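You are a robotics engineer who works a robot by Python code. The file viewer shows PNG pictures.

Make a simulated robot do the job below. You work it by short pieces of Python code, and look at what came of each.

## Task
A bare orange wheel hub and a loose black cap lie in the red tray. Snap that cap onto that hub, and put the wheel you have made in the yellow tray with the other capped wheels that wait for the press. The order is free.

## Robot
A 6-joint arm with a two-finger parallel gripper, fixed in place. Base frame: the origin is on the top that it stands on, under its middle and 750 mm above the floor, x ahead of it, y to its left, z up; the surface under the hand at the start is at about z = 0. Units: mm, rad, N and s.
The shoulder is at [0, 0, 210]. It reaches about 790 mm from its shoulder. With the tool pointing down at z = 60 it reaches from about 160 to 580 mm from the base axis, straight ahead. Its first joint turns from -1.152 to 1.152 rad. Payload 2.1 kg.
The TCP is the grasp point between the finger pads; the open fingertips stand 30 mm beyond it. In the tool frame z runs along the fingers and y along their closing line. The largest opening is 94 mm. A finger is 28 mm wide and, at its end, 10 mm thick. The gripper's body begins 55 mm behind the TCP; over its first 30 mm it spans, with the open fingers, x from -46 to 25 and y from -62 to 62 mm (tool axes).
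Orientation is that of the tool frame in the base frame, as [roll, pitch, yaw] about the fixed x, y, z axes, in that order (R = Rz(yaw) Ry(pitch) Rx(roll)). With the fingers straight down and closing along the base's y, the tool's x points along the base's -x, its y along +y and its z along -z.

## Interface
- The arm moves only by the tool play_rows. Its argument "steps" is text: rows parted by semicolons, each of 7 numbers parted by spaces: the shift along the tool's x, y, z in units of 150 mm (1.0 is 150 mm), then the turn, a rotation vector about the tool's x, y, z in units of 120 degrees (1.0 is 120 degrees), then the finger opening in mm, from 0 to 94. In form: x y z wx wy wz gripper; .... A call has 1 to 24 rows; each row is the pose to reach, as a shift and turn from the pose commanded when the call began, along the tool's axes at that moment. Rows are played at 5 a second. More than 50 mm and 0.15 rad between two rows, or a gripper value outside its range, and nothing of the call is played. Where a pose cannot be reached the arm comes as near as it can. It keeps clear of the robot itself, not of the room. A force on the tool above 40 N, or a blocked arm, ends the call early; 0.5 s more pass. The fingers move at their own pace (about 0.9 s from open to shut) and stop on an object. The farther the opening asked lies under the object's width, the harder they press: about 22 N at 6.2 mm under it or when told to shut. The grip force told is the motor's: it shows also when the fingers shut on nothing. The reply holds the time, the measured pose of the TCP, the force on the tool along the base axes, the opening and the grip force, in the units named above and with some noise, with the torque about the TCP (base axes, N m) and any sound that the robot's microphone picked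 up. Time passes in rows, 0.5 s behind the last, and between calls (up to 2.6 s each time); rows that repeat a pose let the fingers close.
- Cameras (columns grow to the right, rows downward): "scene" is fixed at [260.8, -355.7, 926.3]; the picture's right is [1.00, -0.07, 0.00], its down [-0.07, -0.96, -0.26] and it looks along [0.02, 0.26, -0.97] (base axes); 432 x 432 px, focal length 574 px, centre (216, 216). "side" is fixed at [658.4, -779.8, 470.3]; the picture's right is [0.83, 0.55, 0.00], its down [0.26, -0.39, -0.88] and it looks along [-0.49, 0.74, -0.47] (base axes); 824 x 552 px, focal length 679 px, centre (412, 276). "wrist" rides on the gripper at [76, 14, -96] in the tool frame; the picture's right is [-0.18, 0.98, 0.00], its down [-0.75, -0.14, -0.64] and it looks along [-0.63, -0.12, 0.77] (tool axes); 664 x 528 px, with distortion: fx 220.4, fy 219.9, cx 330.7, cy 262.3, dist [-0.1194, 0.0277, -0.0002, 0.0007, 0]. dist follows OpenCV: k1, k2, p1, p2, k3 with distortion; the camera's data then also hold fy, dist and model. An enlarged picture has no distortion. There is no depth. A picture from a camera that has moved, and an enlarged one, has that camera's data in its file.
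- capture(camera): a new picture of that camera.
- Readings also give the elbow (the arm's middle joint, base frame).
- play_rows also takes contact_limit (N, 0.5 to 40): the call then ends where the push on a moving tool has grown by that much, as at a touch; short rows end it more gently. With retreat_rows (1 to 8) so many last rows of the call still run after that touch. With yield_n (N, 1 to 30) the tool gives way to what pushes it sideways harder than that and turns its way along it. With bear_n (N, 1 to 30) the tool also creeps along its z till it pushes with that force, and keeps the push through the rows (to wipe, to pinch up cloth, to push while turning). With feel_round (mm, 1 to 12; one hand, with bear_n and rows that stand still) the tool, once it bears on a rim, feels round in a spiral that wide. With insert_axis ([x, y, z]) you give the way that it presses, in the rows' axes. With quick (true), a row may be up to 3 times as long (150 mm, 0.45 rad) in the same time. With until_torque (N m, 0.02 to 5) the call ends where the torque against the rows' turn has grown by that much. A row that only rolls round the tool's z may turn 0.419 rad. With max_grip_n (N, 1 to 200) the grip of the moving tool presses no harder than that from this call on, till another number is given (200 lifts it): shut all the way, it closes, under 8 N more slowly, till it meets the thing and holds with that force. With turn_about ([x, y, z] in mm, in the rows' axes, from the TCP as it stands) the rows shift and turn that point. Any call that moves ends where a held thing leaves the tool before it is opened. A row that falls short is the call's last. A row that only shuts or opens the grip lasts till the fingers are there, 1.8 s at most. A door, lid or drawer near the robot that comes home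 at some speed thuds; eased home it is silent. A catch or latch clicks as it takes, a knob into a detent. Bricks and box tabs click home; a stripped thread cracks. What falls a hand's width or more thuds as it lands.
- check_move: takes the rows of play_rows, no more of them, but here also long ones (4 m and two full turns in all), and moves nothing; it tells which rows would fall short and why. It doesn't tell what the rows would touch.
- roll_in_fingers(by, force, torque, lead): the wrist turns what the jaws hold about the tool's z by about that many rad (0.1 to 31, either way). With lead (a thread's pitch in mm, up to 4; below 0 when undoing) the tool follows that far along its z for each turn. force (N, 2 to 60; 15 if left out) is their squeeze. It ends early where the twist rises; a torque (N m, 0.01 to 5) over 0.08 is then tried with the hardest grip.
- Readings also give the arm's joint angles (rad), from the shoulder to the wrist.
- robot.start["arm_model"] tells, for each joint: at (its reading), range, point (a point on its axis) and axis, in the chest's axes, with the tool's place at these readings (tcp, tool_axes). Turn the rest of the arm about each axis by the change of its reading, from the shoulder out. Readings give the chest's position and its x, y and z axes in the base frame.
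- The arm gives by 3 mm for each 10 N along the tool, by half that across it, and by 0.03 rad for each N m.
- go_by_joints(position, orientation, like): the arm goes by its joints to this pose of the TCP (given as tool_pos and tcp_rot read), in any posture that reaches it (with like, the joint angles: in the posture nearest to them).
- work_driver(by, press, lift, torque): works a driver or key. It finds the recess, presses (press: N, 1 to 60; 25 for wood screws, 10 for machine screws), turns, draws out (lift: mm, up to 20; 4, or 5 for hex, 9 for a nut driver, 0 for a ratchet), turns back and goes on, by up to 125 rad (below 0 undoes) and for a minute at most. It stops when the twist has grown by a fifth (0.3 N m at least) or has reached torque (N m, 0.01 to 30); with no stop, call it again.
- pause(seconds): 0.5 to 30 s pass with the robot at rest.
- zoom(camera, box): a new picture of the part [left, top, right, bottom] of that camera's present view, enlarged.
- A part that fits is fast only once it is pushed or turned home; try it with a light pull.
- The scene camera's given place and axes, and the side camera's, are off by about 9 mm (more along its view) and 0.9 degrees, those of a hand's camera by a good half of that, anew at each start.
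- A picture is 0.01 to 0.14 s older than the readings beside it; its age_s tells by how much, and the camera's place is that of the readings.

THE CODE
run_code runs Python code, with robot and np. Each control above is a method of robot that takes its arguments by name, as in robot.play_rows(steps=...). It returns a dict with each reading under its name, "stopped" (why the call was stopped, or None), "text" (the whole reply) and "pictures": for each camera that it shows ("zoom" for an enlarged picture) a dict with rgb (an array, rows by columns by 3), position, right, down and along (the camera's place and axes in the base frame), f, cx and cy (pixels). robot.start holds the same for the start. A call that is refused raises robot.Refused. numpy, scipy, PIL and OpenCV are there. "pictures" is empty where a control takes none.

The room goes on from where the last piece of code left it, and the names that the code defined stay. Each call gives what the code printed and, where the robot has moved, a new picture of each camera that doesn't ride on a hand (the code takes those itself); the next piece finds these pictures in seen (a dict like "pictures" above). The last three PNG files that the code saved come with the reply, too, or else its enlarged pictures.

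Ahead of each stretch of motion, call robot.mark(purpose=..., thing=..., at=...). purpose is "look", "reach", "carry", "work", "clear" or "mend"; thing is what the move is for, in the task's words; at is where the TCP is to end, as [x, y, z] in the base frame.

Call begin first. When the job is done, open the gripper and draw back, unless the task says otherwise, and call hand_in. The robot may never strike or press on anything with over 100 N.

Request:
begin()

```text
The code runs in /workdir/runs/start0.
time: 0.0
tool_pos: [213.8, -268.8, 274.7]
tcp_rot: [3.141, 0.0, 3.142]
ft_force: [0.1, -0.1, 0.6]
moment: [-0.01, 0.05, 0.04]
gripper_width: 93.7
finger_force: 0.0
joint angles: [0.899, -0.023, 0.0, 1.524, 0.0, 1.571, -0.899]
elbow: [-4.0, 4.5, 461.8]
chest position: [-0.2, 0.1, 210.2]
chest axes: [[1.0, 0.0004, 0.0], [-0.0004, 1.0, 0.0], [0.0, 0.0, 1.0]]
at 0 s; pictures: scene, side
```

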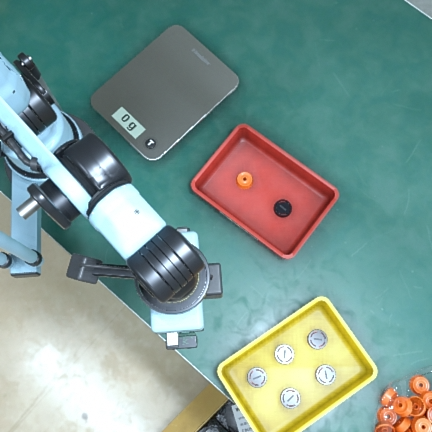

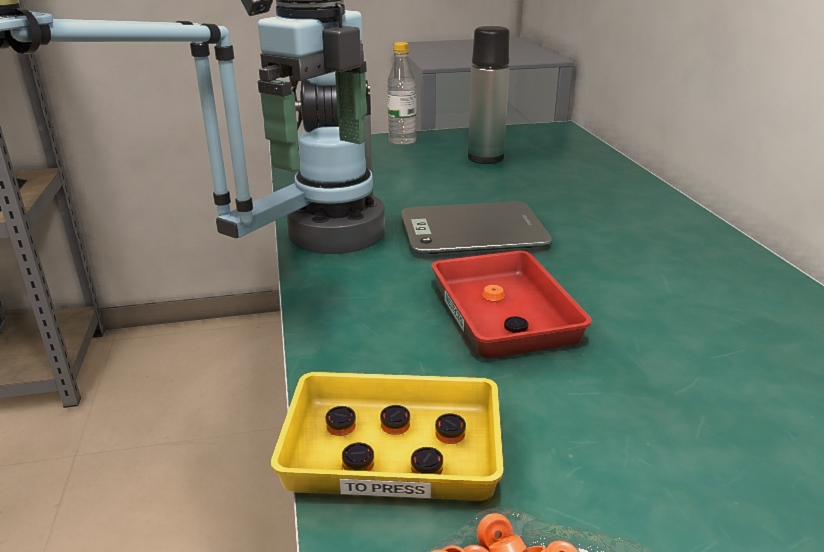

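```python
print(robot.start.keys())
for k,v in robot.start.items():
    if k!='pictures': print(k, v)
for k,p in robot.start['pictures'].items():
    print(k,{a:b for a,b in p.items() if a!='rgb'})
from PIL import Image
z1=robot.zoom(camera='scene',box=[225,155,305,235])
z2=robot.zoom(camera='side',box=[465,265,545,345])
z3=robot.zoom(camera='side',box=[320,380,480,490])
for z in (z1,z2,z3):
    print({a:b for a,b in z['pictures']['zoom'].items() if a!='rgb'}, z['pictures']['zoom']['rgb'].shape)
```

```text
dict_keys(['stopped', 'text', 'time', 'tool_pos', 'tcp_rot', 'ft_force', 'moment', 'gripper_width', 'finger_force', 'joint angles', 'elbow', 'chest position', 'chest axes', 'pictures', 'arm_model'])
stopped None
text time: 0.0
tool_pos: [213.8, -268.8, 274.7]
tcp_rot: [3.141, 0.0, 3.142]
ft_force: [0.1, -0.1, 0.6]
moment: [-0.01, 0.05, 0.04]
gripper_width: 93.7
finger_force: 0.0
joint angles: [0.899, -0.023, 0.0, 1.524, 0.0, 1.571, -0.899]
elbow: [-4.0, 4.5, 461.8]
chest position: [-0.2, 0.1, 210.2]
chest axes: [[1.0, 0.0004, 0.0], [-0.0004, 1.0, 0.0], [0.0, 0.0, 1.0]]
time 0.0
tool_pos [213.8, -268.8, 274.7]
tcp_rot [3.141, 0.0, 3.142]
ft_force [0.1, -0.1, 0.6]
moment [-0.01, 0.05, 0.04]
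gripper_width 93.7
finger_force 0.0
joint angles [0.899, -0.023, 0.0, 1.524, 0.0, 1.571, -0.899]
elbow [-4.0, 4.5, 461.8]
chest position [-0.2, 0.1, 210.2]
chest axes [[1.0, 0.0004, 0.0], [-0.0004, 1.0, 0.0], [0.0, 0.0, 1.0]]
arm_model {'at': [0.89937, -0.02321, 0.0, 1.5242, -0.00035, 1.57062, -0.89954], 'range': [[-1.11701, 1.11701], [-0.90757, 1.46608], [0.0, 0.0], [0.48869, 2.9147], [-2.86234, 2.86234], [-2.00713, 2.00713], [-3.00197, 3.00197]], 'point': [[0.0, 0.0, -110.0], [0.0, 0.0, 0.0], [-1.1, 1.4, 75.0], [-3.6, 4.5, 249.9], [151.7, -191.0, 261.6], [213.9, -269.3, 261.6], [213.9, -269.3, 200.6]], 'axis': [[0.0, 0.0, -1.0], [0.0, 0.0, 0.0], [0.0, 0.0, 0.0], [0.0, 0.0, 0.0], [0.6221, -0.783, 0.0], [0.783, 0.622, -0.0003], [-0.0001, -0.0004, -1.0]], 'slides': [False, False, False, False, False, False, False], 'tcp': [213.9, -269.4, 65.6], 'tool_axes': [[-1.0, -0.0002, 0.0001], [-0.0002, 1.0, -0.0004], [-0.0001, -0.0004, -1.0]]}
scene {'position': array([ 260.8, -355.7,  926.3]), 'right': array([ 0.9977, -0.0676,  0.    ]), 'down': array([-0.0653, -0.9634, -0.2599]), 'along': array([ 0.0176,  0.2593, -0.9656]), 'f': 574.3, 'cx': 216.0, 'cy': 216.0, 'age_s': 0.103}
wrist {'position': array([ 136.6, -254.6,  371. ]), 'right': array([ 0.1836,  0.983 , -0.0018]), 'down': array([ 0.7537, -0.1395,  0.6422]), 'along': array([ 0.631 , -0.1192, -0.7665]), 'f': 220.4, 'cx': 330.7, 'cy': 262.3, 'fy': 219.9, 'dist': array([-0.1194,  0.0277, -0.0002,  0.0007,  0.    ]), 'model': 'radial', 'age_s': 0.039}
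side {'position': array([ 658.4, -779.8,  470.3]), 'right': array([0.8344, 0.5512, 0.    ]), 'down': array([ 0.2606, -0.3945, -0.8812]), 'along': array([-0.4857,  0.7352, -0.4728]), 'f': 679.3, 'cx': 412.0, 'cy': 276.0, 'age_s': 0.109}
{'position': array([ 260.8, -355.7,  926.3]), 'right': array([ 0.9977, -0.0676,  0.    ]), 'down': array([-0.0653, -0.9634, -0.2599]), 'along': array([ 0.0176,  0.2593, -0.9656]), 'f': 3101.0, 'cx': -48.6, 'cy': 329.4, 'age_s': 0.103} (432, 432, 3)
{'position': array([ 658.4, -779.8,  470.3]), 'right': array([0.8344, 0.5512, 0.    ]), 'down': array([ 0.2606, -0.3945, -0.8812]), 'along': array([-0.4857,  0.7352, -0.4728]), 'f': 4687.4, 'cx': -229.7, 'cy': 75.9, 'age_s': 0.109} (552, 824, 3)
{'position': array([ 658.4, -779.8,  470.3]), 'right': array([0.8344, 0.5512, 0.    ]), 'down': array([ 0.2606, -0.3945, -0.8812]), 'along': array([-0.4857,  0.7352, -0.4728]), 'f': 3409.1, 'cx': 472.2, 'cy': -521.9, 'age_s': 0.109} (552, 824, 3)
at 0 s; pictures: 002_zoom.png, 003_zoom.png, 004_zoom.png
```

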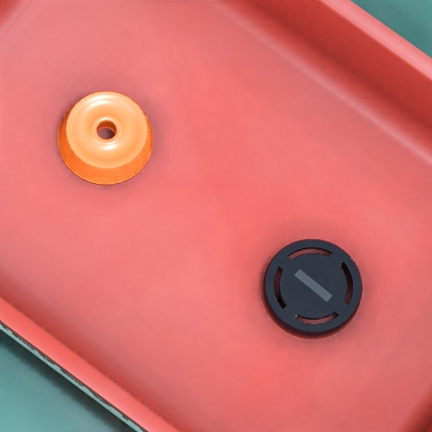

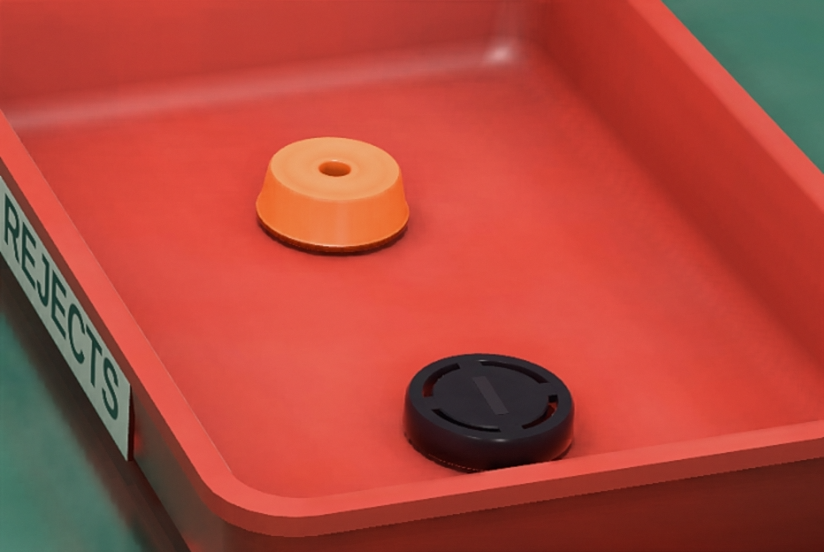

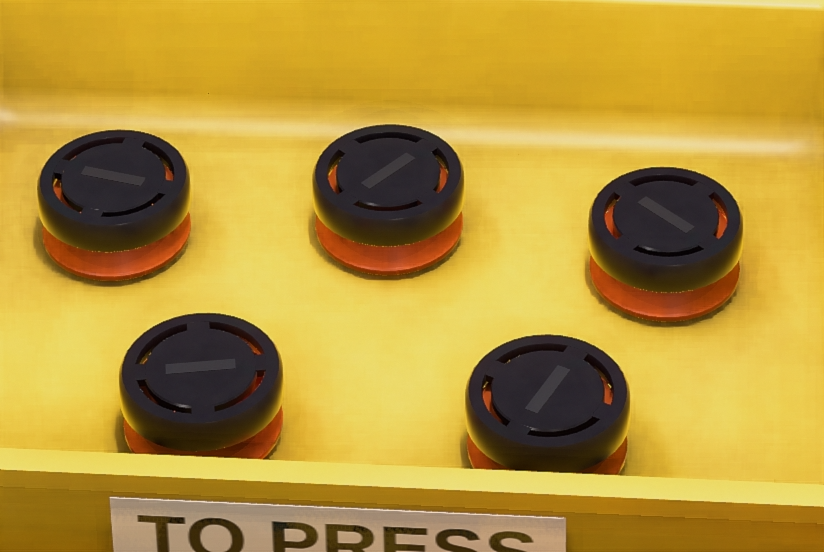

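```python
import cv2
from scipy.spatial.transform import Rotation as Rot
def ray(p,u,v):
    if 'dist' in p and p.get('dist') is not None and np.any(np.array(p['dist'])!=0):
        K=np.array([[p['f'],0,p['cx']],[0,p.get('fy',p['f']),p['cy']],[0,0,1]])
        x,y=cv2.undistortPointsIter(np.array([[[u,v]]],float),K,np.array(p['dist']),None,None,(3,100,1e-9))[0,0]
    else:
        x=(u-p['cx'])/p['f'];y=(v-p['cy'])/p.get('fy',p['f'])
    d=p['right']*x+p['down']*y+p['along']
    return np.array(p['position'],float),d/np.linalg.norm(d)
def onz(p,u,v,z):
    o,d=ray(p,u,v);return o+d*(z-o[2])/d[2]
def tri(rs):
    A=np.zeros((3,3));b=np.zeros(3)
    for o,d in rs:
        M=np.eye(3)-np.outer(d,d);A+=M;b+=M@o
    x=np.linalg.solve(A,b)
    return x,[np.linalg.norm((np.eye(3)-np.outer(d,d))@(x-o)) for o,d in rs]
def proj(p,X):
    X=np.atleast_2d(X)-p['position']
    c=np.stack([X@p['right'],X@p['down'],X@p['along']],1)
    x=c[:,0]/c[:,2];y=c[:,1]/c[:,2]
    if p.get('dist') is not None:
        k1,k2,p1,p2,k3=p['dist'];r2=x*x+y*y;s=1+k1*r2+k2*r2*r2+k3*r2**3
        x,y=x*s+2*p1*x*y+p2*(r2+2*x*x),y*s+p1*(r2+2*y*y)+2*p2*x*y
    return np.stack([p['f']*x+p['cx'],p.get('fy',p['f'])*y+p['cy']],1)
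Z1,Z2,Z3=[z['pictures']['zoom'] for z in (z1,z2,z3)]
print('hub top',tri([ray(Z1,106,129),ray(Z2,334.5,168)]))
print('cap top',tri([ray(Z1,313.5,285),ray(Z2,490,395)]))
w=robot.capture(camera='wrist')
W0=w['pictures']['wrist']
Image.fromarray(W0['rgb']).save('w0.png')
z4=robot.zoom(camera='scene',box=[210,290,385,432])
Z4=z4['pictures']['zoom']
Image.fromarray(Z4['rgb']).save('z4.png')
print({a:b for a,b in Z4.items() if a!='rgb'})
z5=robot.zoom(camera='side',box=[420,240,600,370])
Z5=z5['pictures']['zoom']
Image.fromarray(Z5['rgb']).save('z5.png')
```

```text
hub top (array([321.96019541, -60.00899604,  30.3133372 ]), [np.float64(7.75669193118734), np.float64(7.75669193118744)])
cap top (array([ 380.4505678 , -112.28583375,   26.57821433]), [np.float64(7.839945582163627), np.float64(7.839945582163566)])
{'position': array([ 260.8, -355.7,  926.3]), 'right': array([ 0.9977, -0.0676,  0.    ]), 'down': array([-0.0653, -0.9634, -0.2599]), 'along': array([ 0.0176,  0.2593, -0.9656]), 'f': 1417.6, 'cx': 14.8, 'cy': -101.2, 'age_s': 0.103}
at 0 s; pictures: w0.png, z4.png, z5.png
```

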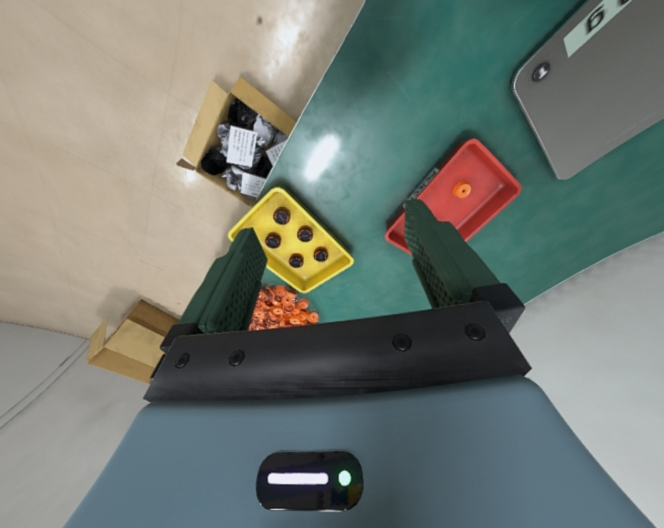

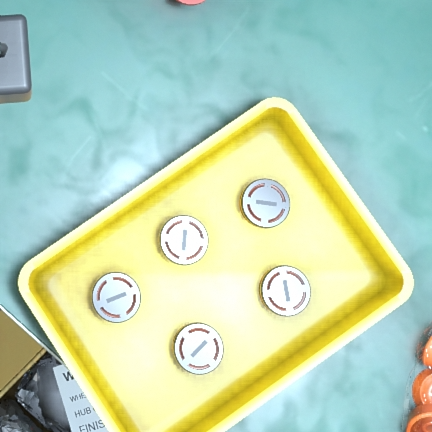

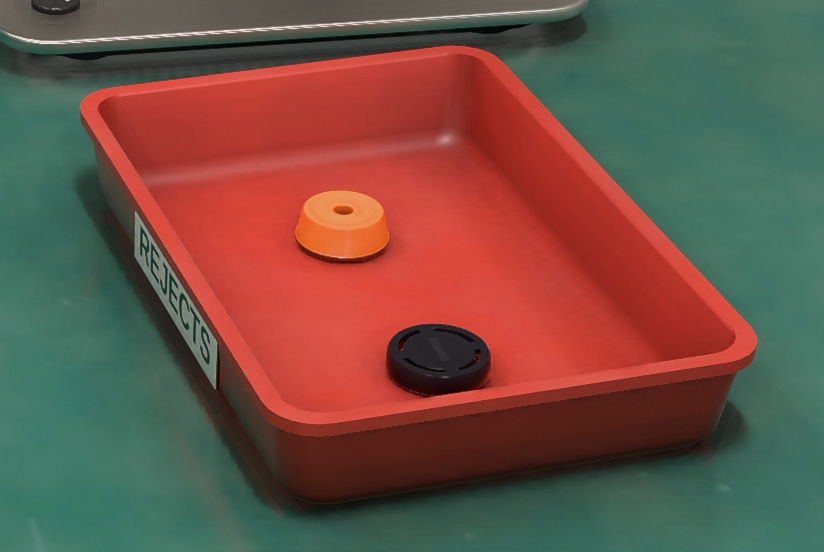

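```python
def zm(cam,box,name=None):
    z=robot.zoom(camera=cam,box=box)['pictures']['zoom']
    if name: Image.fromarray(z['rgb']).save(name)
    return z
Wa=zm('wrist',[380,130,530,260],'wa.png')
Wb=zm('wrist',[220,180,365,300],'wb.png')
Wc=zm('wrist',[150,160,510,400],'wc.png')
for z in (Wa,Wb,Wc): print({a:b for a,b in z.items() if a!='rgb'},z['rgb'].shape)
```

```text
{'position': array([ 136.6, -254.6,  371. ]), 'right': array([ 0.1836,  0.983 , -0.0018]), 'down': array([ 0.7537, -0.1395,  0.6422]), 'along': array([ 0.631 , -0.1192, -0.7665]), 'f': 782.8, 'cx': -155.6, 'cy': 531.8, 'age_s': 0.039} (524, 664, 3)
{'position': array([ 136.6, -254.6,  371. ]), 'right': array([ 0.1836,  0.983 , -0.0018]), 'down': array([ 0.7537, -0.1395,  0.6422]), 'along': array([ 0.631 , -0.1192, -0.7665]), 'f': 918.3, 'cx': 501.2, 'cy': 360.5, 'age_s': 0.039} (524, 664, 3)
{'position': array([ 136.6, -254.6,  371. ]), 'right': array([ 0.1836,  0.983 , -0.0018]), 'down': array([ 0.7537, -0.1395,  0.6422]), 'along': array([ 0.631 , -0.1192, -0.7665]), 'f': 361.7, 'cx': 334.3, 'cy': 227.3, 'age_s': 0.039} (524, 664, 3)
at 0 s; pictures: wa.png, wb.png, wc.png
```

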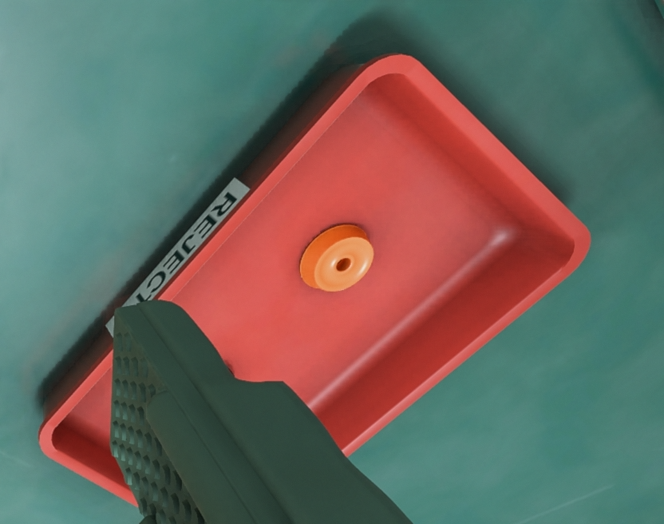

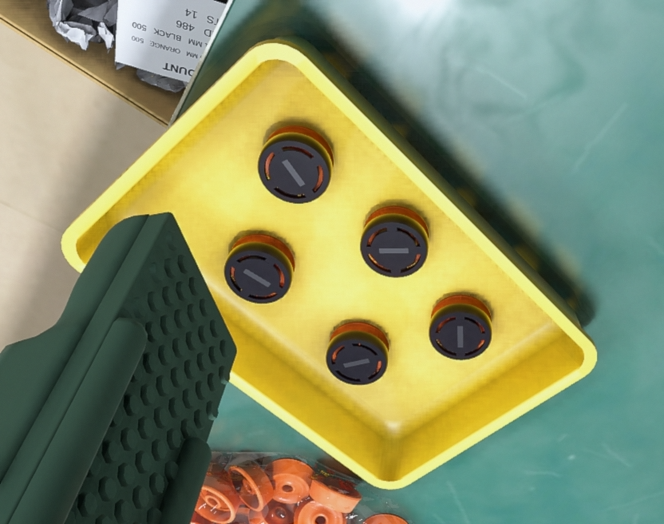

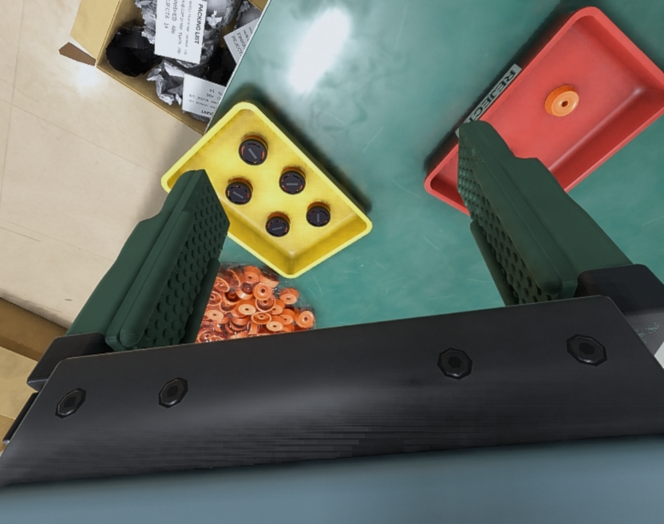

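```python
from scipy.optimize import least_squares
obs=[('hub','scene',Z1,106,129),('hub','side',Z2,334.5,168),('hub','wrist',Wa,343.5,264.5),
('cap','scene',Z1,313.5,285),('cap','side',Z2,490,395)]
for n,a,b,c in zip('ABCDE',[(116,297),(184,239.5),(265.5,202.5),(198.5,348),(286.5,290.5)],[(113,176),(387,171),(666,215),(200,366),(547,389)],[(293.5,173),(394,251),(460,337),(257,277),(356,363)]):
    obs+=[(n,'scene',Z4,*a),(n,'side',Z3,*b),(n,'wrist',Wb,*c)]
names=['hub','cap']+list('ABCDE')
cams=['scene','side','wrist']
def adj(p,d):
    q=dict(p);R=Rot.from_rotvec(d[3:]).as_matrix()
    q['position']=p['position']+d[:3]
    for k in('right','down','along'): q[k]=R@p[k]
    return q
def res(x):
    r=[];P=x[18:].reshape(-1,3)
    for n,c,p,u,v in obs:
        i=cams.index(c);q=adj(p,x[6*i:6*i+6])
        e=proj(q,P[names.index(n)])[0]-[u,v]
        r+=list(e/1.0)
    for i,s in enumerate([1,1,.55]):
        r+=list(x[6*i:6*i+3]/(5.5*s))+list(x[6*i+3:6*i+6]/(0.009*s))
    zs=P[2:,2];r+=list((zs-zs.mean())/0.2)
    return np.array(r)
x0=np.concatenate([np.zeros(18)]+[tri([ray(p,u,v) for m,c,p,u,v in obs if m==n])[0] for n in names])
print(x0[18:].reshape(-1,3).round(1))
s=least_squares(res,x0,x_scale='jac')
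print(s.cost);print(s.x[:18].reshape(3,6).round(4));print(dict(zip(names,s.x[18:].reshape(-1,3).round(1))))
C=np.linalg.inv(s.jac.T@s.jac);print(np.sqrt(np.diag(C))[18:].reshape(-1,3).round(1))
S1=zm('side',[245,0,385,185],'s1.png')
S2=zm('side',[270,165,400,265],'s2.png')
S3=zm('scene',[130,230,250,360],'s3.png')
```

```text
[[ 317.6  -55.5   22.2]
 [ 380.5 -112.3   26.6]
 [ 311.  -373.8   26.5]
 [ 356.  -342.5   26.5]
 [ 409.1 -323.5   26.7]
 [ 358.4 -407.1   26.7]
 [ 415.6 -377.2   27.1]]
3.9949087243383885
[[-5.5858e+00 -1.7394e+00  2.3021e+00 -3.4000e-03  1.2600e-02 -2.0000e-04]
 [ 1.2085e+00  2.6875e+00 -4.2010e-01 -5.8000e-03  2.5000e-03 -1.0000e-04]
 [ 1.3241e+00 -2.8680e-01 -5.6930e-01  3.3000e-03  1.4000e-03 -9.0000e-04]]
{'hub': array([312.2, -56.4,  20. ]), 'cap': array([ 371.5, -109.8,   16.7]), 'A': array([ 305. , -374.4,   24.7]), 'B': array([ 350. , -343.3,   24.7]), 'C': array([ 403.3, -324.4,   24.7]), 'D': array([ 352.4, -407.8,   24.7]), 'E': array([ 409.6, -377.8,   24.8])}
[[3.2 4.2 5.1]
 [3.2 3.9 4.9]
 [2.9 3.  4.4]
 [2.9 3.  4.4]
 [3.1 3.1 4.4]
 [2.9 3.  4.4]
 [3.  3.  4.4]]
at 0 s; pictures: s1.png, s2.png, s3.png
```

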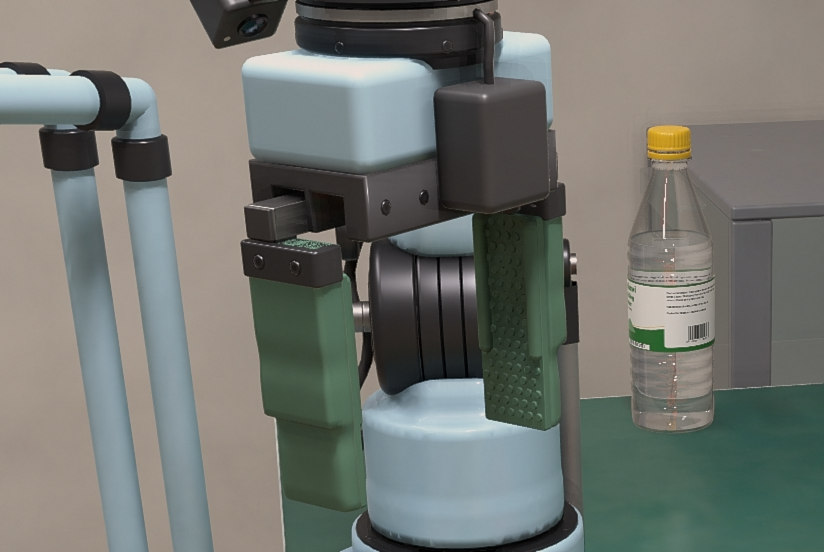

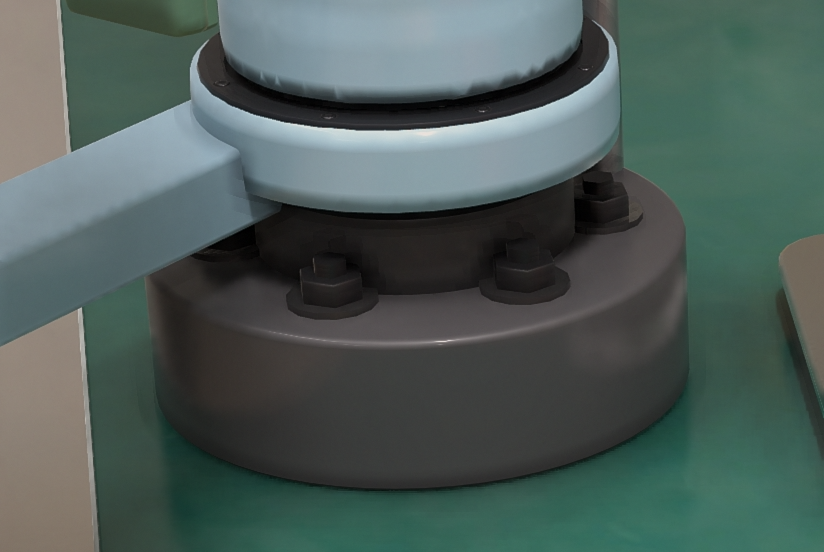

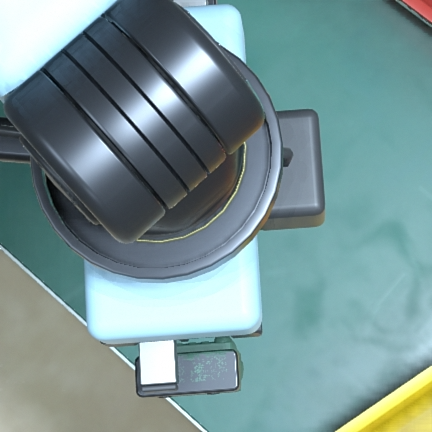

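```python
D={c:s.x[6*i:6*i+6].copy() for i,c in enumerate(cams)}
SC=adj(robot.start['pictures']['scene'],D['scene'])
Z6=zm('scene',[180,110,350,280],'z6.png')
for nm,pts in (('red',[(243,123),(341,193),(288,261),(189,186)]),('yellow',[(323,294),(379,373),(215,369)])):
    print(nm,[onz(SC,u,v,38).round(0) for u,v in pts])
def RR(rpy): return Rot.from_euler('xyz',rpy).as_matrix()
def down(yaw): return RR([np.pi,0,np.pi+yaw])
cmd={'p':np.array(robot.start['tool_pos'],float),'R':down(0),'g':94.0}
def rows(poses,base=None):
    b=base or cmd;out=[]
    for p,R,g in poses:
        d=b['R'].T@(np.array(p)-b['p'])/150
        w=Rot.from_matrix(b['R'].T@R).as_rotvec()/np.radians(120)
        out.append(' '.join('%.5f'%a for a in list(d)+list(w))+' %.1f'%g)
    return '; '.join(out)
def path(pts,R1=None,g1=None,n=10,ease=True):
    "smooth (Bezier) path from the commanded pose over the control points pts"
    from math import comb
    P=np.array([cmd['p']]+[np.array(a,float) for a in pts]);m=len(P)-1
    R1=cmd['R'] if R1 is None else R1;g1=cmd['g'] if g1 is None else g1
    rv=Rot.from_matrix(cmd['R'].T@R1).as_rotvec()
    T=np.linspace(0,1,400);B=sum(comb(m,k)*(T**k*(1-T)**(m-k))[:,None]*P[k] for k in range(m+1))
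    L=np.r_[0,np.cumsum(np.linalg.norm(np.diff(B,axis=0),axis=1))]+T*1e-6
    out=[]
    for i in range(1,n+1):
        t=i/n;a=(1-np.cos(np.pi*t))/2 if ease else t
        p=np.array([np.interp(a*L[-1],L,B[:,j]) for j in range(3)])
        out.append((p,cmd['R']@Rot.from_rotvec(rv*a).as_matrix(),cmd['g']+(g1-cmd['g'])*a))
    return out
log=[]
def play(poses,**k):
    r=robot.play_rows(steps=rows(poses),**k)
    print(r['text']);log.append(r)
    if r['stopped'] is None:
        cmd.update(p=np.array(poses[-1][0],float),R=poses[-1][1],g=poses[-1][2])
    else:
        print('STOPPED',r['stopped']);cmd.update(p=np.array(r['tool_pos'],float),g=poses[-1][2])
    return r
YAW=np.radians(-39)
ps=path([[350,-140,260],[371.5,-110,125]],down(YAW),52,n=12)
print(np.array([p for p,_,_ in ps]).round(0))
print(robot.check_move(steps=rows(ps))['text'])
```

```text
red [array([316.,  36.,  38.]), array([465., -98.,  38.]), array([ 368., -202.,   38.]), array([220., -68.,  38.])]
yellow [array([ 417., -258.,   38.]), array([ 486., -380.,   38.]), array([ 243., -358.,   38.])]
[[ 217. -265.  274.]
 [ 228. -256.  273.]
 [ 244. -240.  270.]
 [ 265. -220.  263.]
 [ 289. -196.  253.]
 [ 313. -173.  237.]
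 [ 335. -151.  215.]
 [ 351. -134.  190.]
 [ 362. -122.  164.]
 [ 368. -115.  143.]
 [ 371. -111.  130.]
 [ 372. -110.  125.]]
every row is in reach
at 0 s; pictures: scene, side, z6.png
```

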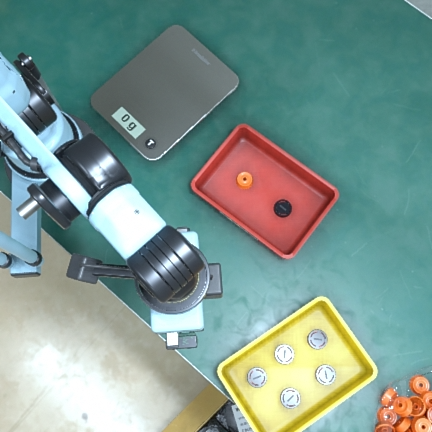

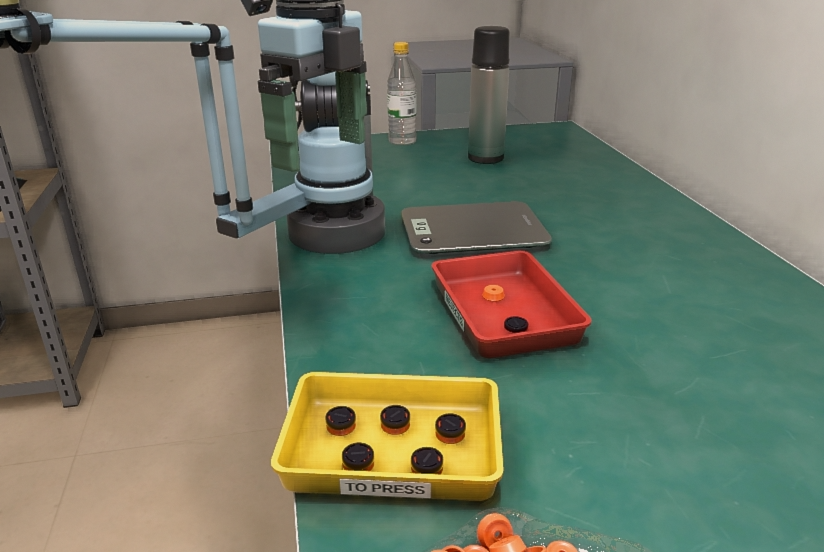

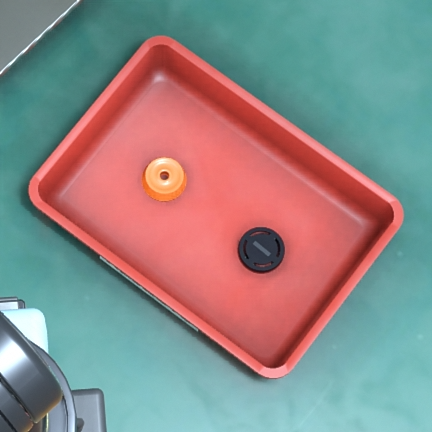

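```python
YAW=np.radians(-42)
robot.mark(purpose='reach',thing='loose black cap',at=[371.5,-110,35])
ps=path([[350,-140,260],[371.5,-110,110]],down(YAW),52,n=12)
r=play(ps)
w=robot.capture(camera='wrist');W1=w['pictures']['wrist'];Image.fromarray(W1['rgb']).save('w1.png')
print(w['text'])
print(proj(W1,[[371.5,-110,13],[312,-56,17]]))
```

```text
time: 2.8
tool_pos: [371.7, -110.7, 110.9]
tcp_rot: [3.138, -0.003, 2.407]
ft_force: [1.2, -0.4, 0.1]
moment: [-0.01, 0.01, 0.01]
gripper_width: 52.1
finger_force: 0.0
joint angles: [0.293, 0.33, 0.0, 2.164, 0.002, 1.574, 0.442]
elbow: [78.3, -21.8, 447.9]
joints allow a turn about the tool's z of: [2.443, -3.316]
chest position: [-0.2, 0.1, 210.2]
chest axes: [[1.0, 0.0, 0.0], [0.0, 1.0, 0.0], [0.0, 0.0, 1.0]]
taken
[[332.71531444 191.62349592]
 [312.77152931  88.84617716]]
at 3 s; pictures: scene, side, w1.png
```

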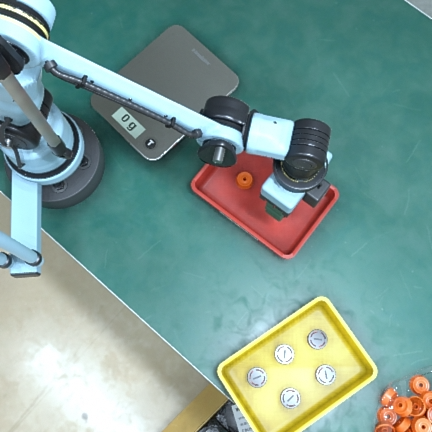

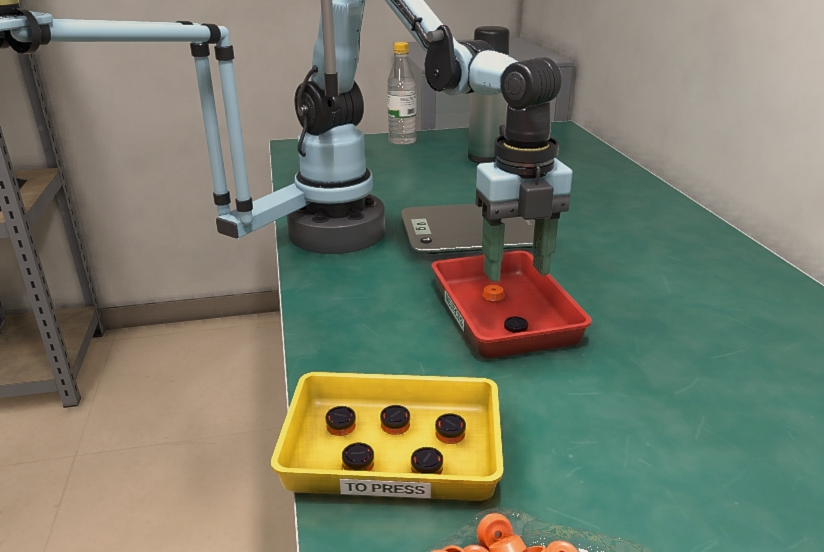

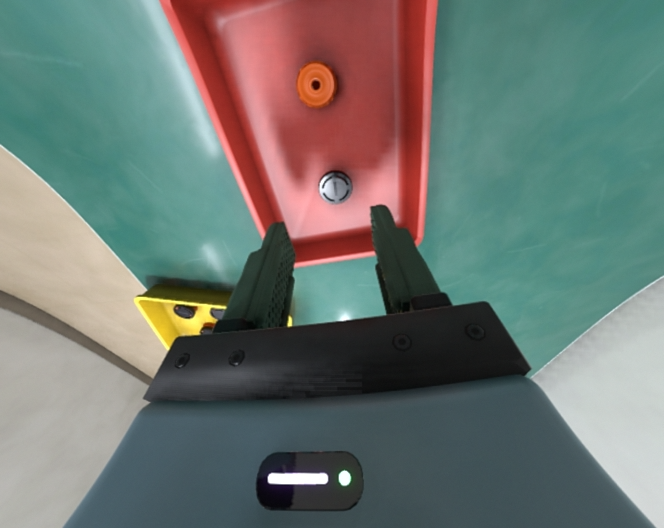

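```python
W1h=zm('wrist',[272,50,360,120],'a.png')
W1c=zm('wrist',[262,150,402,260],'b.png')
S4=zm('side',[455,215,585,340],'c.png')
for z in (W1h,W1c,S4): print({a:b for a,b in z.items() if a!='rgb'},z['rgb'].shape)
print({a:b for a,b in W1.items() if a!='rgb'})
print(w.keys())
```

```text
{'position': array([323.5, -50. , 206.3]), 'right': array([ 7.950e-01,  6.067e-01, -3.000e-04]), 'down': array([ 0.467 , -0.6116,  0.6387]), 'along': array([ 0.3873, -0.5078, -0.7694]), 'f': 1313.1, 'cx': 431.7, 'cy': 1417.6, 'age_s': 0.03} (524, 664, 3)
{'position': array([323.5, -50. , 206.3]), 'right': array([ 7.950e-01,  6.067e-01, -3.000e-04]), 'down': array([ 0.467 , -0.6116,  0.6387]), 'along': array([ 0.3873, -0.5078, -0.7694]), 'f': 1000.5, 'cx': 326.1, 'cy': 533.9, 'age_s': 0.03} (524, 664, 3)
{'position': array([ 658.4, -779.8,  470.3]), 'right': array([0.8344, 0.5512, 0.    ]), 'down': array([ 0.2606, -0.3945, -0.8812]), 'along': array([-0.4857,  0.7352, -0.4728]), 'f': 3000.0, 'cx': -64.9, 'cy': 269.4, 'age_s': 0.099} (552, 824, 3)
{'position': array([323.5, -50. , 206.3]), 'right': array([ 7.950e-01,  6.067e-01, -3.000e-04]), 'down': array([ 0.467 , -0.6116,  0.6387]), 'along': array([ 0.3873, -0.5078, -0.7694]), 'f': 220.4, 'cx': 330.7, 'cy': 262.3, 'fy': 219.9, 'dist': array([-0.1194,  0.0277, -0.0002,  0.0007,  0.    ]), 'model': 'radial', 'age_s': 0.03}
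dict_keys(['stopped', 'text', 'taken', 'pictures'])
at 3 s; pictures: a.png, b.png, c.png
```

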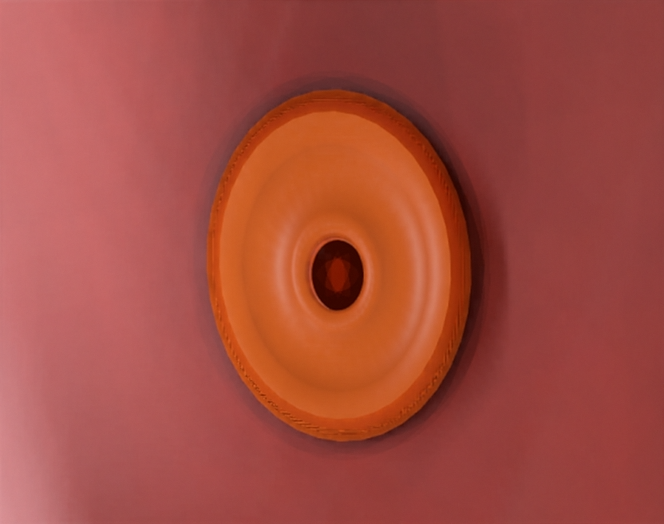

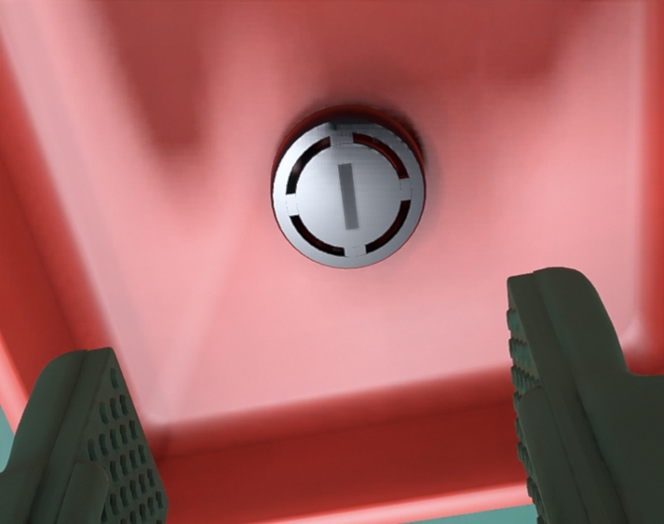

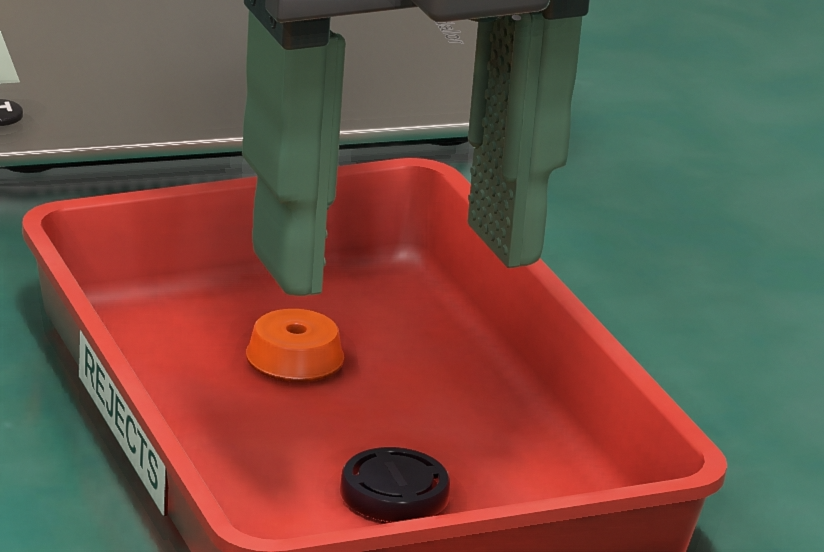

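```python
def adjc(p,d):
    B=np.stack([p['right'],p['down'],p['along']],1)
    U,_,Vt=np.linalg.svd(B);B=U@Vt
    q=dict(p);q['position']=p['position']+B@d[:3];B2=B@Rot.from_rotvec(d[3:]).as_matrix()
    q['right'],q['down'],q['along']=B2.T
    return q
T0=(np.array(robot.start['tool_pos']),RR(robot.start['tcp_rot']),93.7)
T1=(np.array(r['tool_pos']),RR(r['tcp_rot']),52.1)
obs+=[('hub','wrist',W1h,338,274.5),('cap','wrist',W1c,348.5,196.5),('hub','side',S4,296,328.5),('cap','side',S4,395.5,474)]
# finger corners: cam, picture, pose, sx, sy, u, v
fobs=[('wrist',W1c,T1,1,-1,113,347),('wrist',W1c,T1,1,1,508,277),('wrist',Wb,T0,1,-1,172,213),('wrist',Wa,T0,1,1,115,308),
('side',S4,T1,-1,-1,322,292),('side',S4,T1,-1,1,508,267),('side',S4,T1,1,1,469,226),('side',S1,T0,1,1,485,419),('side',S1,T0,-1,1,546,430)]
def res2(x,show=False):
    r=[];P=x[21:].reshape(-1,3);hw,dz,dy=x[18:21]
    for n,c,p,u,v in obs:
        i=cams.index(c);q=adjc(p,x[6*i:6*i+6]);X=P[names.index(n)]
        e=proj(q,X)[0]-[u,v]
        sg=np.hypot(0.8,(0.25 if c=='wrist' else 0.1)*p['f']/np.linalg.norm(X-p['position']))
        if show: print(n,c,e.round(1),round(sg,1))
        r+=list(e/sg)
    for c,p,T,sx,sy,u,v in fobs:
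        i=cams.index(c);q=adjc(p,x[6*i:6*i+6]);X=T[0]+T[1]@[sx*hw,sy*(T[2]/2+dy),30+dz]
        e=proj(q,X)[0]-[u,v];sg=np.hypot(1.5,0.4*p['f']/np.linalg.norm(X-p['position']))
        if show: print('finger',c,e.round(1),round(sg,1))
        r+=list(e/sg)
    for i,s_ in enumerate([1,1,.55]):
        r+=list(x[6*i:6*i+3]/(np.array([4.5,4.5,8])*s_))+list(x[6*i+3:6*i+6]/(0.009*s_))
    r+=[(hw-13.5)/1,dz/0.7,dy/1]
    zs=P[2:7,2];r+=list((zs-zs.mean())/0.2)
    return np.array(r)
x0=np.r_[np.zeros(18),13.5,0,0,s.x[18:]]
def fit(x0,show=True):
    s2=least_squares(res2,x0,x_scale='jac')
    print('cost',s2.cost);print(s2.x[:18].reshape(3,6).round(4),s2.x[18:21].round(2))
    sd=np.sqrt(np.diag(np.linalg.inv(s2.jac.T@s2.jac)))[21:].reshape(-1,3)
    for n,a,b in zip(names,s2.x[21:].reshape(-1,3),sd): print(n,a.round(2),b.round(2))
    if show: res2(s2.x,True)
    return s2
np.set_printoptions(suppress=True)
s2=fit(x0)
```

```text
cost 14.126884892184576
[[-3.8065  0.7795 -3.1229 -0.0032 -0.0111  0.0061]
 [ 2.1096  2.7176 -0.133  -0.0053  0.0022  0.0041]
 [ 0.7709 -0.7784  4.7674  0.0022  0.0037  0.0057]] [13.2  -0.2   0.85]
hub [315.45 -53.03  13.91] [0.4  0.51 0.93]
cap [ 374.7  -106.61   10.38] [0.3  0.39 0.85]
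A [ 307.26 -373.41   18.91] [0.76 0.53 1.05]
B [ 352.52 -342.14   18.93] [0.7  0.47 1.04]
C [ 406.14 -323.18   18.97] [0.69 0.47 1.05]
D [ 354.69 -407.02   18.96] [0.86 0.54 1.07]
E [ 412.26 -376.97   19.07] [0.83 0.51 1.07]
hub scene [0.5 0.3] 0.9
hub side [-0.1  0.1] 0.9
hub wrist [0.  0.3] 0.9
cap scene [-0.6 -0.5] 0.9
cap side [-0.3  0.4] 1.0
A scene [ 0.1 -0. ] 0.8
A side [-0.1 -0.2] 0.9
A wrist [0.  0.4] 1.0
B scene [-0.   0.2] 0.8
B side [ 0.3 -0.3] 0.9
B wrist [-0.7 -0.2] 1.0
C scene [ 0.6 -0. ] 0.8
C side [-0.2 -0. ] 0.9
C wrist [ 0.2 -0.3] 0.9
D scene [-0.2  0.2] 0.8
D side [-0. -0.] 1.0
D wrist [0.3 0.3] 1.0
E scene [-0.3  0. ] 0.8
E side [0.1 0.4] 1.0
E wrist [ 0.3 -0.5] 0.9
hub wrist [-0.5 -0.9] 1.9
cap wrist [1.  1.2] 1.4
hub side [ 0.1 -0.1] 0.9
cap side [ 0.  -0.1] 0.9
finger wrist [ 1.9 -0.3] 3.1
finger wrist [4.9 0.7] 3.2
finger wrist [-1.7 -2.2] 2.8
finger wrist [-5.8  0.7] 2.6
finger side [0.3 0.7] 2.1
finger side [1.3 0.2] 2.1
finger side [ 0.7 -2.9] 2.1
finger side [ 1.4 -0. ] 1.8
finger side [-1.7  1. ] 1.9
at 3 s; pictures: none, as the robot has not moved
```

```python
robot.mark(purpose='reach',thing='loose black cap',at=[374.7,-106.6,34])
ps=path([[374.7,-106.6,85],[374.7,-106.6,41]],None,46,n=7)
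r=play(ps)
T2=(np.array(r['tool_pos']),RR(r['tcp_rot']),r['gripper_width'])
W2=robot.capture(camera='wrist')['pictures']['wrist']
print(proj(W2,[[374.7,-106.6,10.4],[315.5,-53,14]]))
u,v=proj(W2,[315.5,-53,14])[0]
W2h=zm('wrist',[int(u-55),max(0,int(v-45)),int(u+55),int(v+45)],'a.png')
W2c=zm('wrist',[262,165,402,275],'b.png')
S5=zm('side',[470,275,570,350],'c.png')
```

```text
time: 4.6
tool_pos: [375.3, -106.8, 42.2]
tcp_rot: [3.138, -0.003, 2.407]
ft_force: [-0.3, 0.5, -0.4]
moment: [-0.01, 0.01, -0.01]
gripper_width: 46.9
finger_force: 0.1
joint angles: [0.278, 0.527, 0.0, 2.423, 0.002, 1.573, 0.456]
elbow: [119.4, -33.0, 425.3]
joints allow a turn about the tool's z of: [2.443, -3.316]
chest position: [-0.2, 0.1, 210.2]
chest axes: [[1.0, 0.0, 0.0], [0.0, 1.0, 0.0], [0.0, 0.0, 1.0]]
[[329.68367843 230.21929129]
 [297.94608617  89.40826132]]
at 5 s; pictures: scene, side, a.png, b.png, c.png
```

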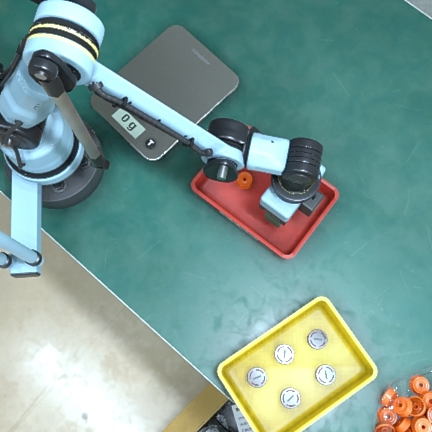

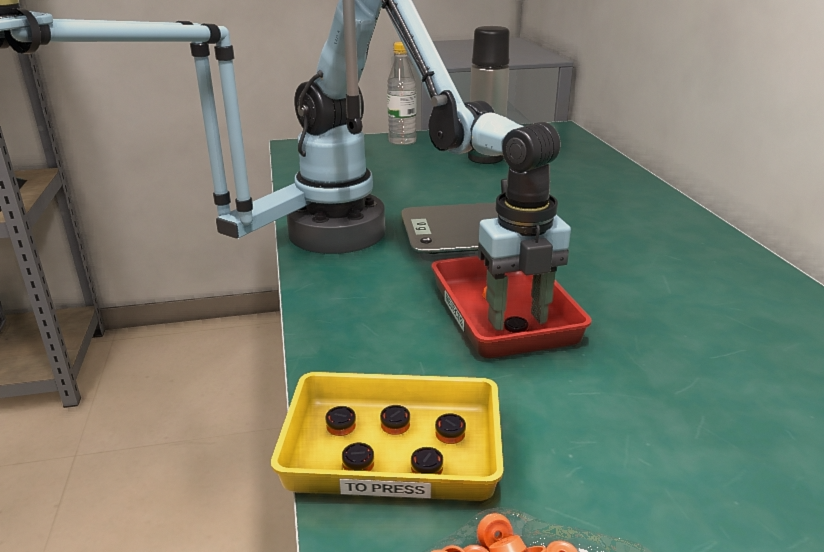

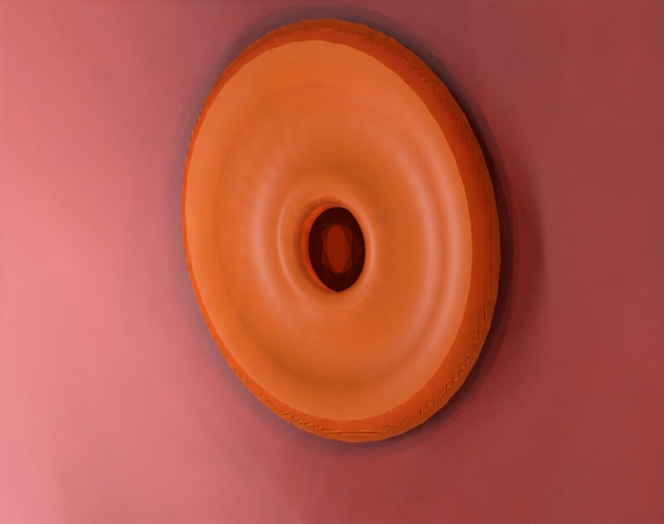

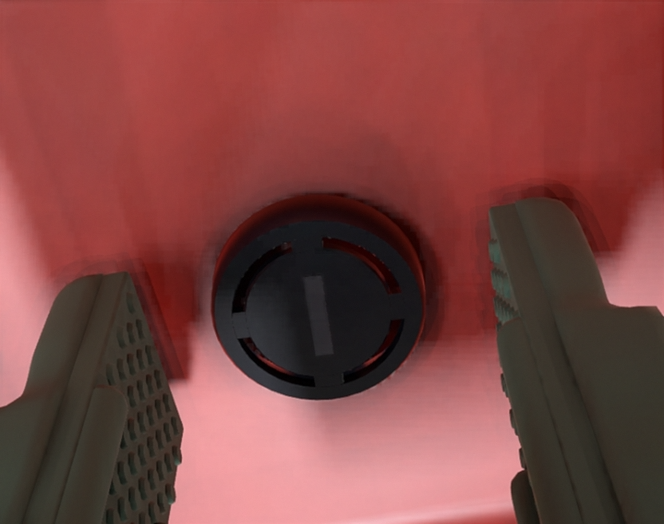

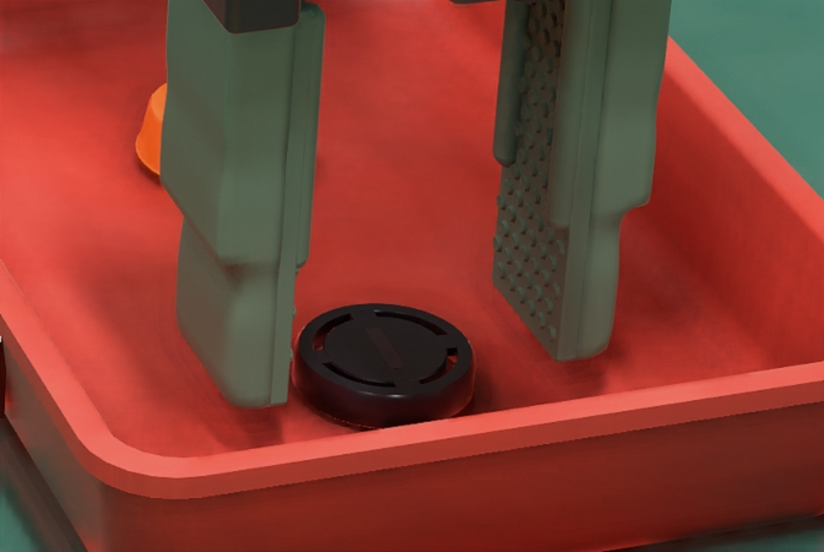

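```python
obs+=[('hub','wrist',W2h,334.5,246.5),('cap','wrist',W2c,318.5,315.5),('cap','side',S5,385,348)]
fobs+=[('wrist',W2c,T2,1,-1,128,271),('wrist',W2c,T2,1,1,490,207),('side',S5,T2,-1,-1,287,403),('side',S5,T2,-1,1,557,360),('side',S5,T2,1,1,493,283)]
s2=fit(s2.x)
def CW(p): return adjc(p,s2.x[12:18])
def CS(p): return adjc(p,s2.x[6:12])
def CC(p): return adjc(p,s2.x[0:6])
def circ(c,r_,n=72):
    a=np.linspace(0,2*np.pi,n,endpoint=False);return np.array(c)+r_*np.stack([np.cos(a),np.sin(a),0*a],1)
def overlay(p,q,cs,name):
    im=np.ascontiguousarray(p['rgb']).copy()
    for c,r_,col in cs:
        for u,v in proj(q,circ(c,r_)): cv2.circle(im,(int(round(u-.5)),int(round(v-.5))),1,col,-1)
    Image.fromarray(im).save(name)
P=s2.x[21:].reshape(-1,3);hub=P[0];cap=P[1]
overlay(S5,CS(S5),[(cap,15,(0,255,0)),(cap-[0,0,8],15,(0,255,255))],'a.png')
overlay(W2h,CW(W2h),[(hub,12,(0,255,0)),(hub-[0,0,10],14.5,(0,255,255))],'b.png')
overlay(Z2,CS(Z2),[(hub,12,(0,255,0)),(hub-[0,0,10],14.5,(0,255,255))],'c.png')
```

```text
cost 35.82851047411227
[[-3.7358  0.8994 -4.2492 -0.0024 -0.0116  0.0085]
 [ 0.388   4.572   0.5279 -0.0025  0.0043  0.006 ]
 [-0.247  -0.3342  3.7992  0.0041  0.0058  0.0094]] [13.46 -0.27  1.  ]
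hub [315.27 -52.42  14.13] [0.32 0.36 0.81]
cap [ 374.43 -106.26   10.46] [0.2  0.27 0.74]
A [ 306.42 -373.14   18.82] [0.62 0.46 0.97]
B [ 351.76 -341.99   18.83] [0.58 0.41 0.96]
C [ 405.43 -323.21   18.86] [0.59 0.42 0.96]
D [ 353.8  -406.91   18.84] [0.73 0.49 0.99]
E [ 411.44 -377.05   18.94] [0.72 0.47 0.98]
hub scene [0.5 0.2] 0.9
hub side [0.1 0. ] 0.9
hub wrist [-1.  -0.2] 0.9
cap scene [-0.7 -0.4] 0.9
cap side [0.  0.3] 1.0
A scene [ 0.2 -0.1] 0.8
A side [-0.3 -0.1] 0.9
A wrist [0.3 0.4] 1.0
B scene [0.  0.2] 0.8
B side [ 0.3 -0.2] 0.9
B wrist [-0.6 -0.3] 1.0
C scene [0.6 0.1] 0.8
C side [-0.1 -0.1] 0.9
C wrist [ 0.  -0.5] 0.9
D scene [-0.2  0.1] 0.8
D side [-0.1 -0. ] 1.0
D wrist [0.3 0.4] 1.0
E scene [-0.4  0.1] 0.8
E side [0.2 0.3] 1.0
E wrist [ 0.1 -0.4] 0.9
hub wrist [4.4 0.2] 1.9
cap wrist [2.7 0.6] 1.4
hub side [ 0.3 -0.1] 0.9
cap side [ 0.2 -0.2] 0.9
hub wrist [-5.6 -1.4] 2.2
cap wrist [-2.8  0.5] 1.9
cap side [-0.2  0.1] 1.0
finger wrist [ 6.4 -0.7] 3.1
finger wrist [ 9.1 -1.1] 3.2
finger wrist [ 3.  -2.2] 2.8
finger wrist [-3.4 -0.9] 2.6
finger side [0.6 1.6] 2.1
finger side [2.6 0.6] 2.1
finger side [ 1. -3.] 2.1
finger side [0.7 0.3] 1.8
finger side [-1.1  1.4] 1.9
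finger wrist [-5.9  3.3] 3.2
finger wrist [-5.3  3.9] 3.3
finger side [-3.3  0.4] 2.8
finger side [-1.6  1.3] 2.8
finger side [-2.2 -2.7] 2.7
at 5 s; pictures: a.png, b.png, c.png
```

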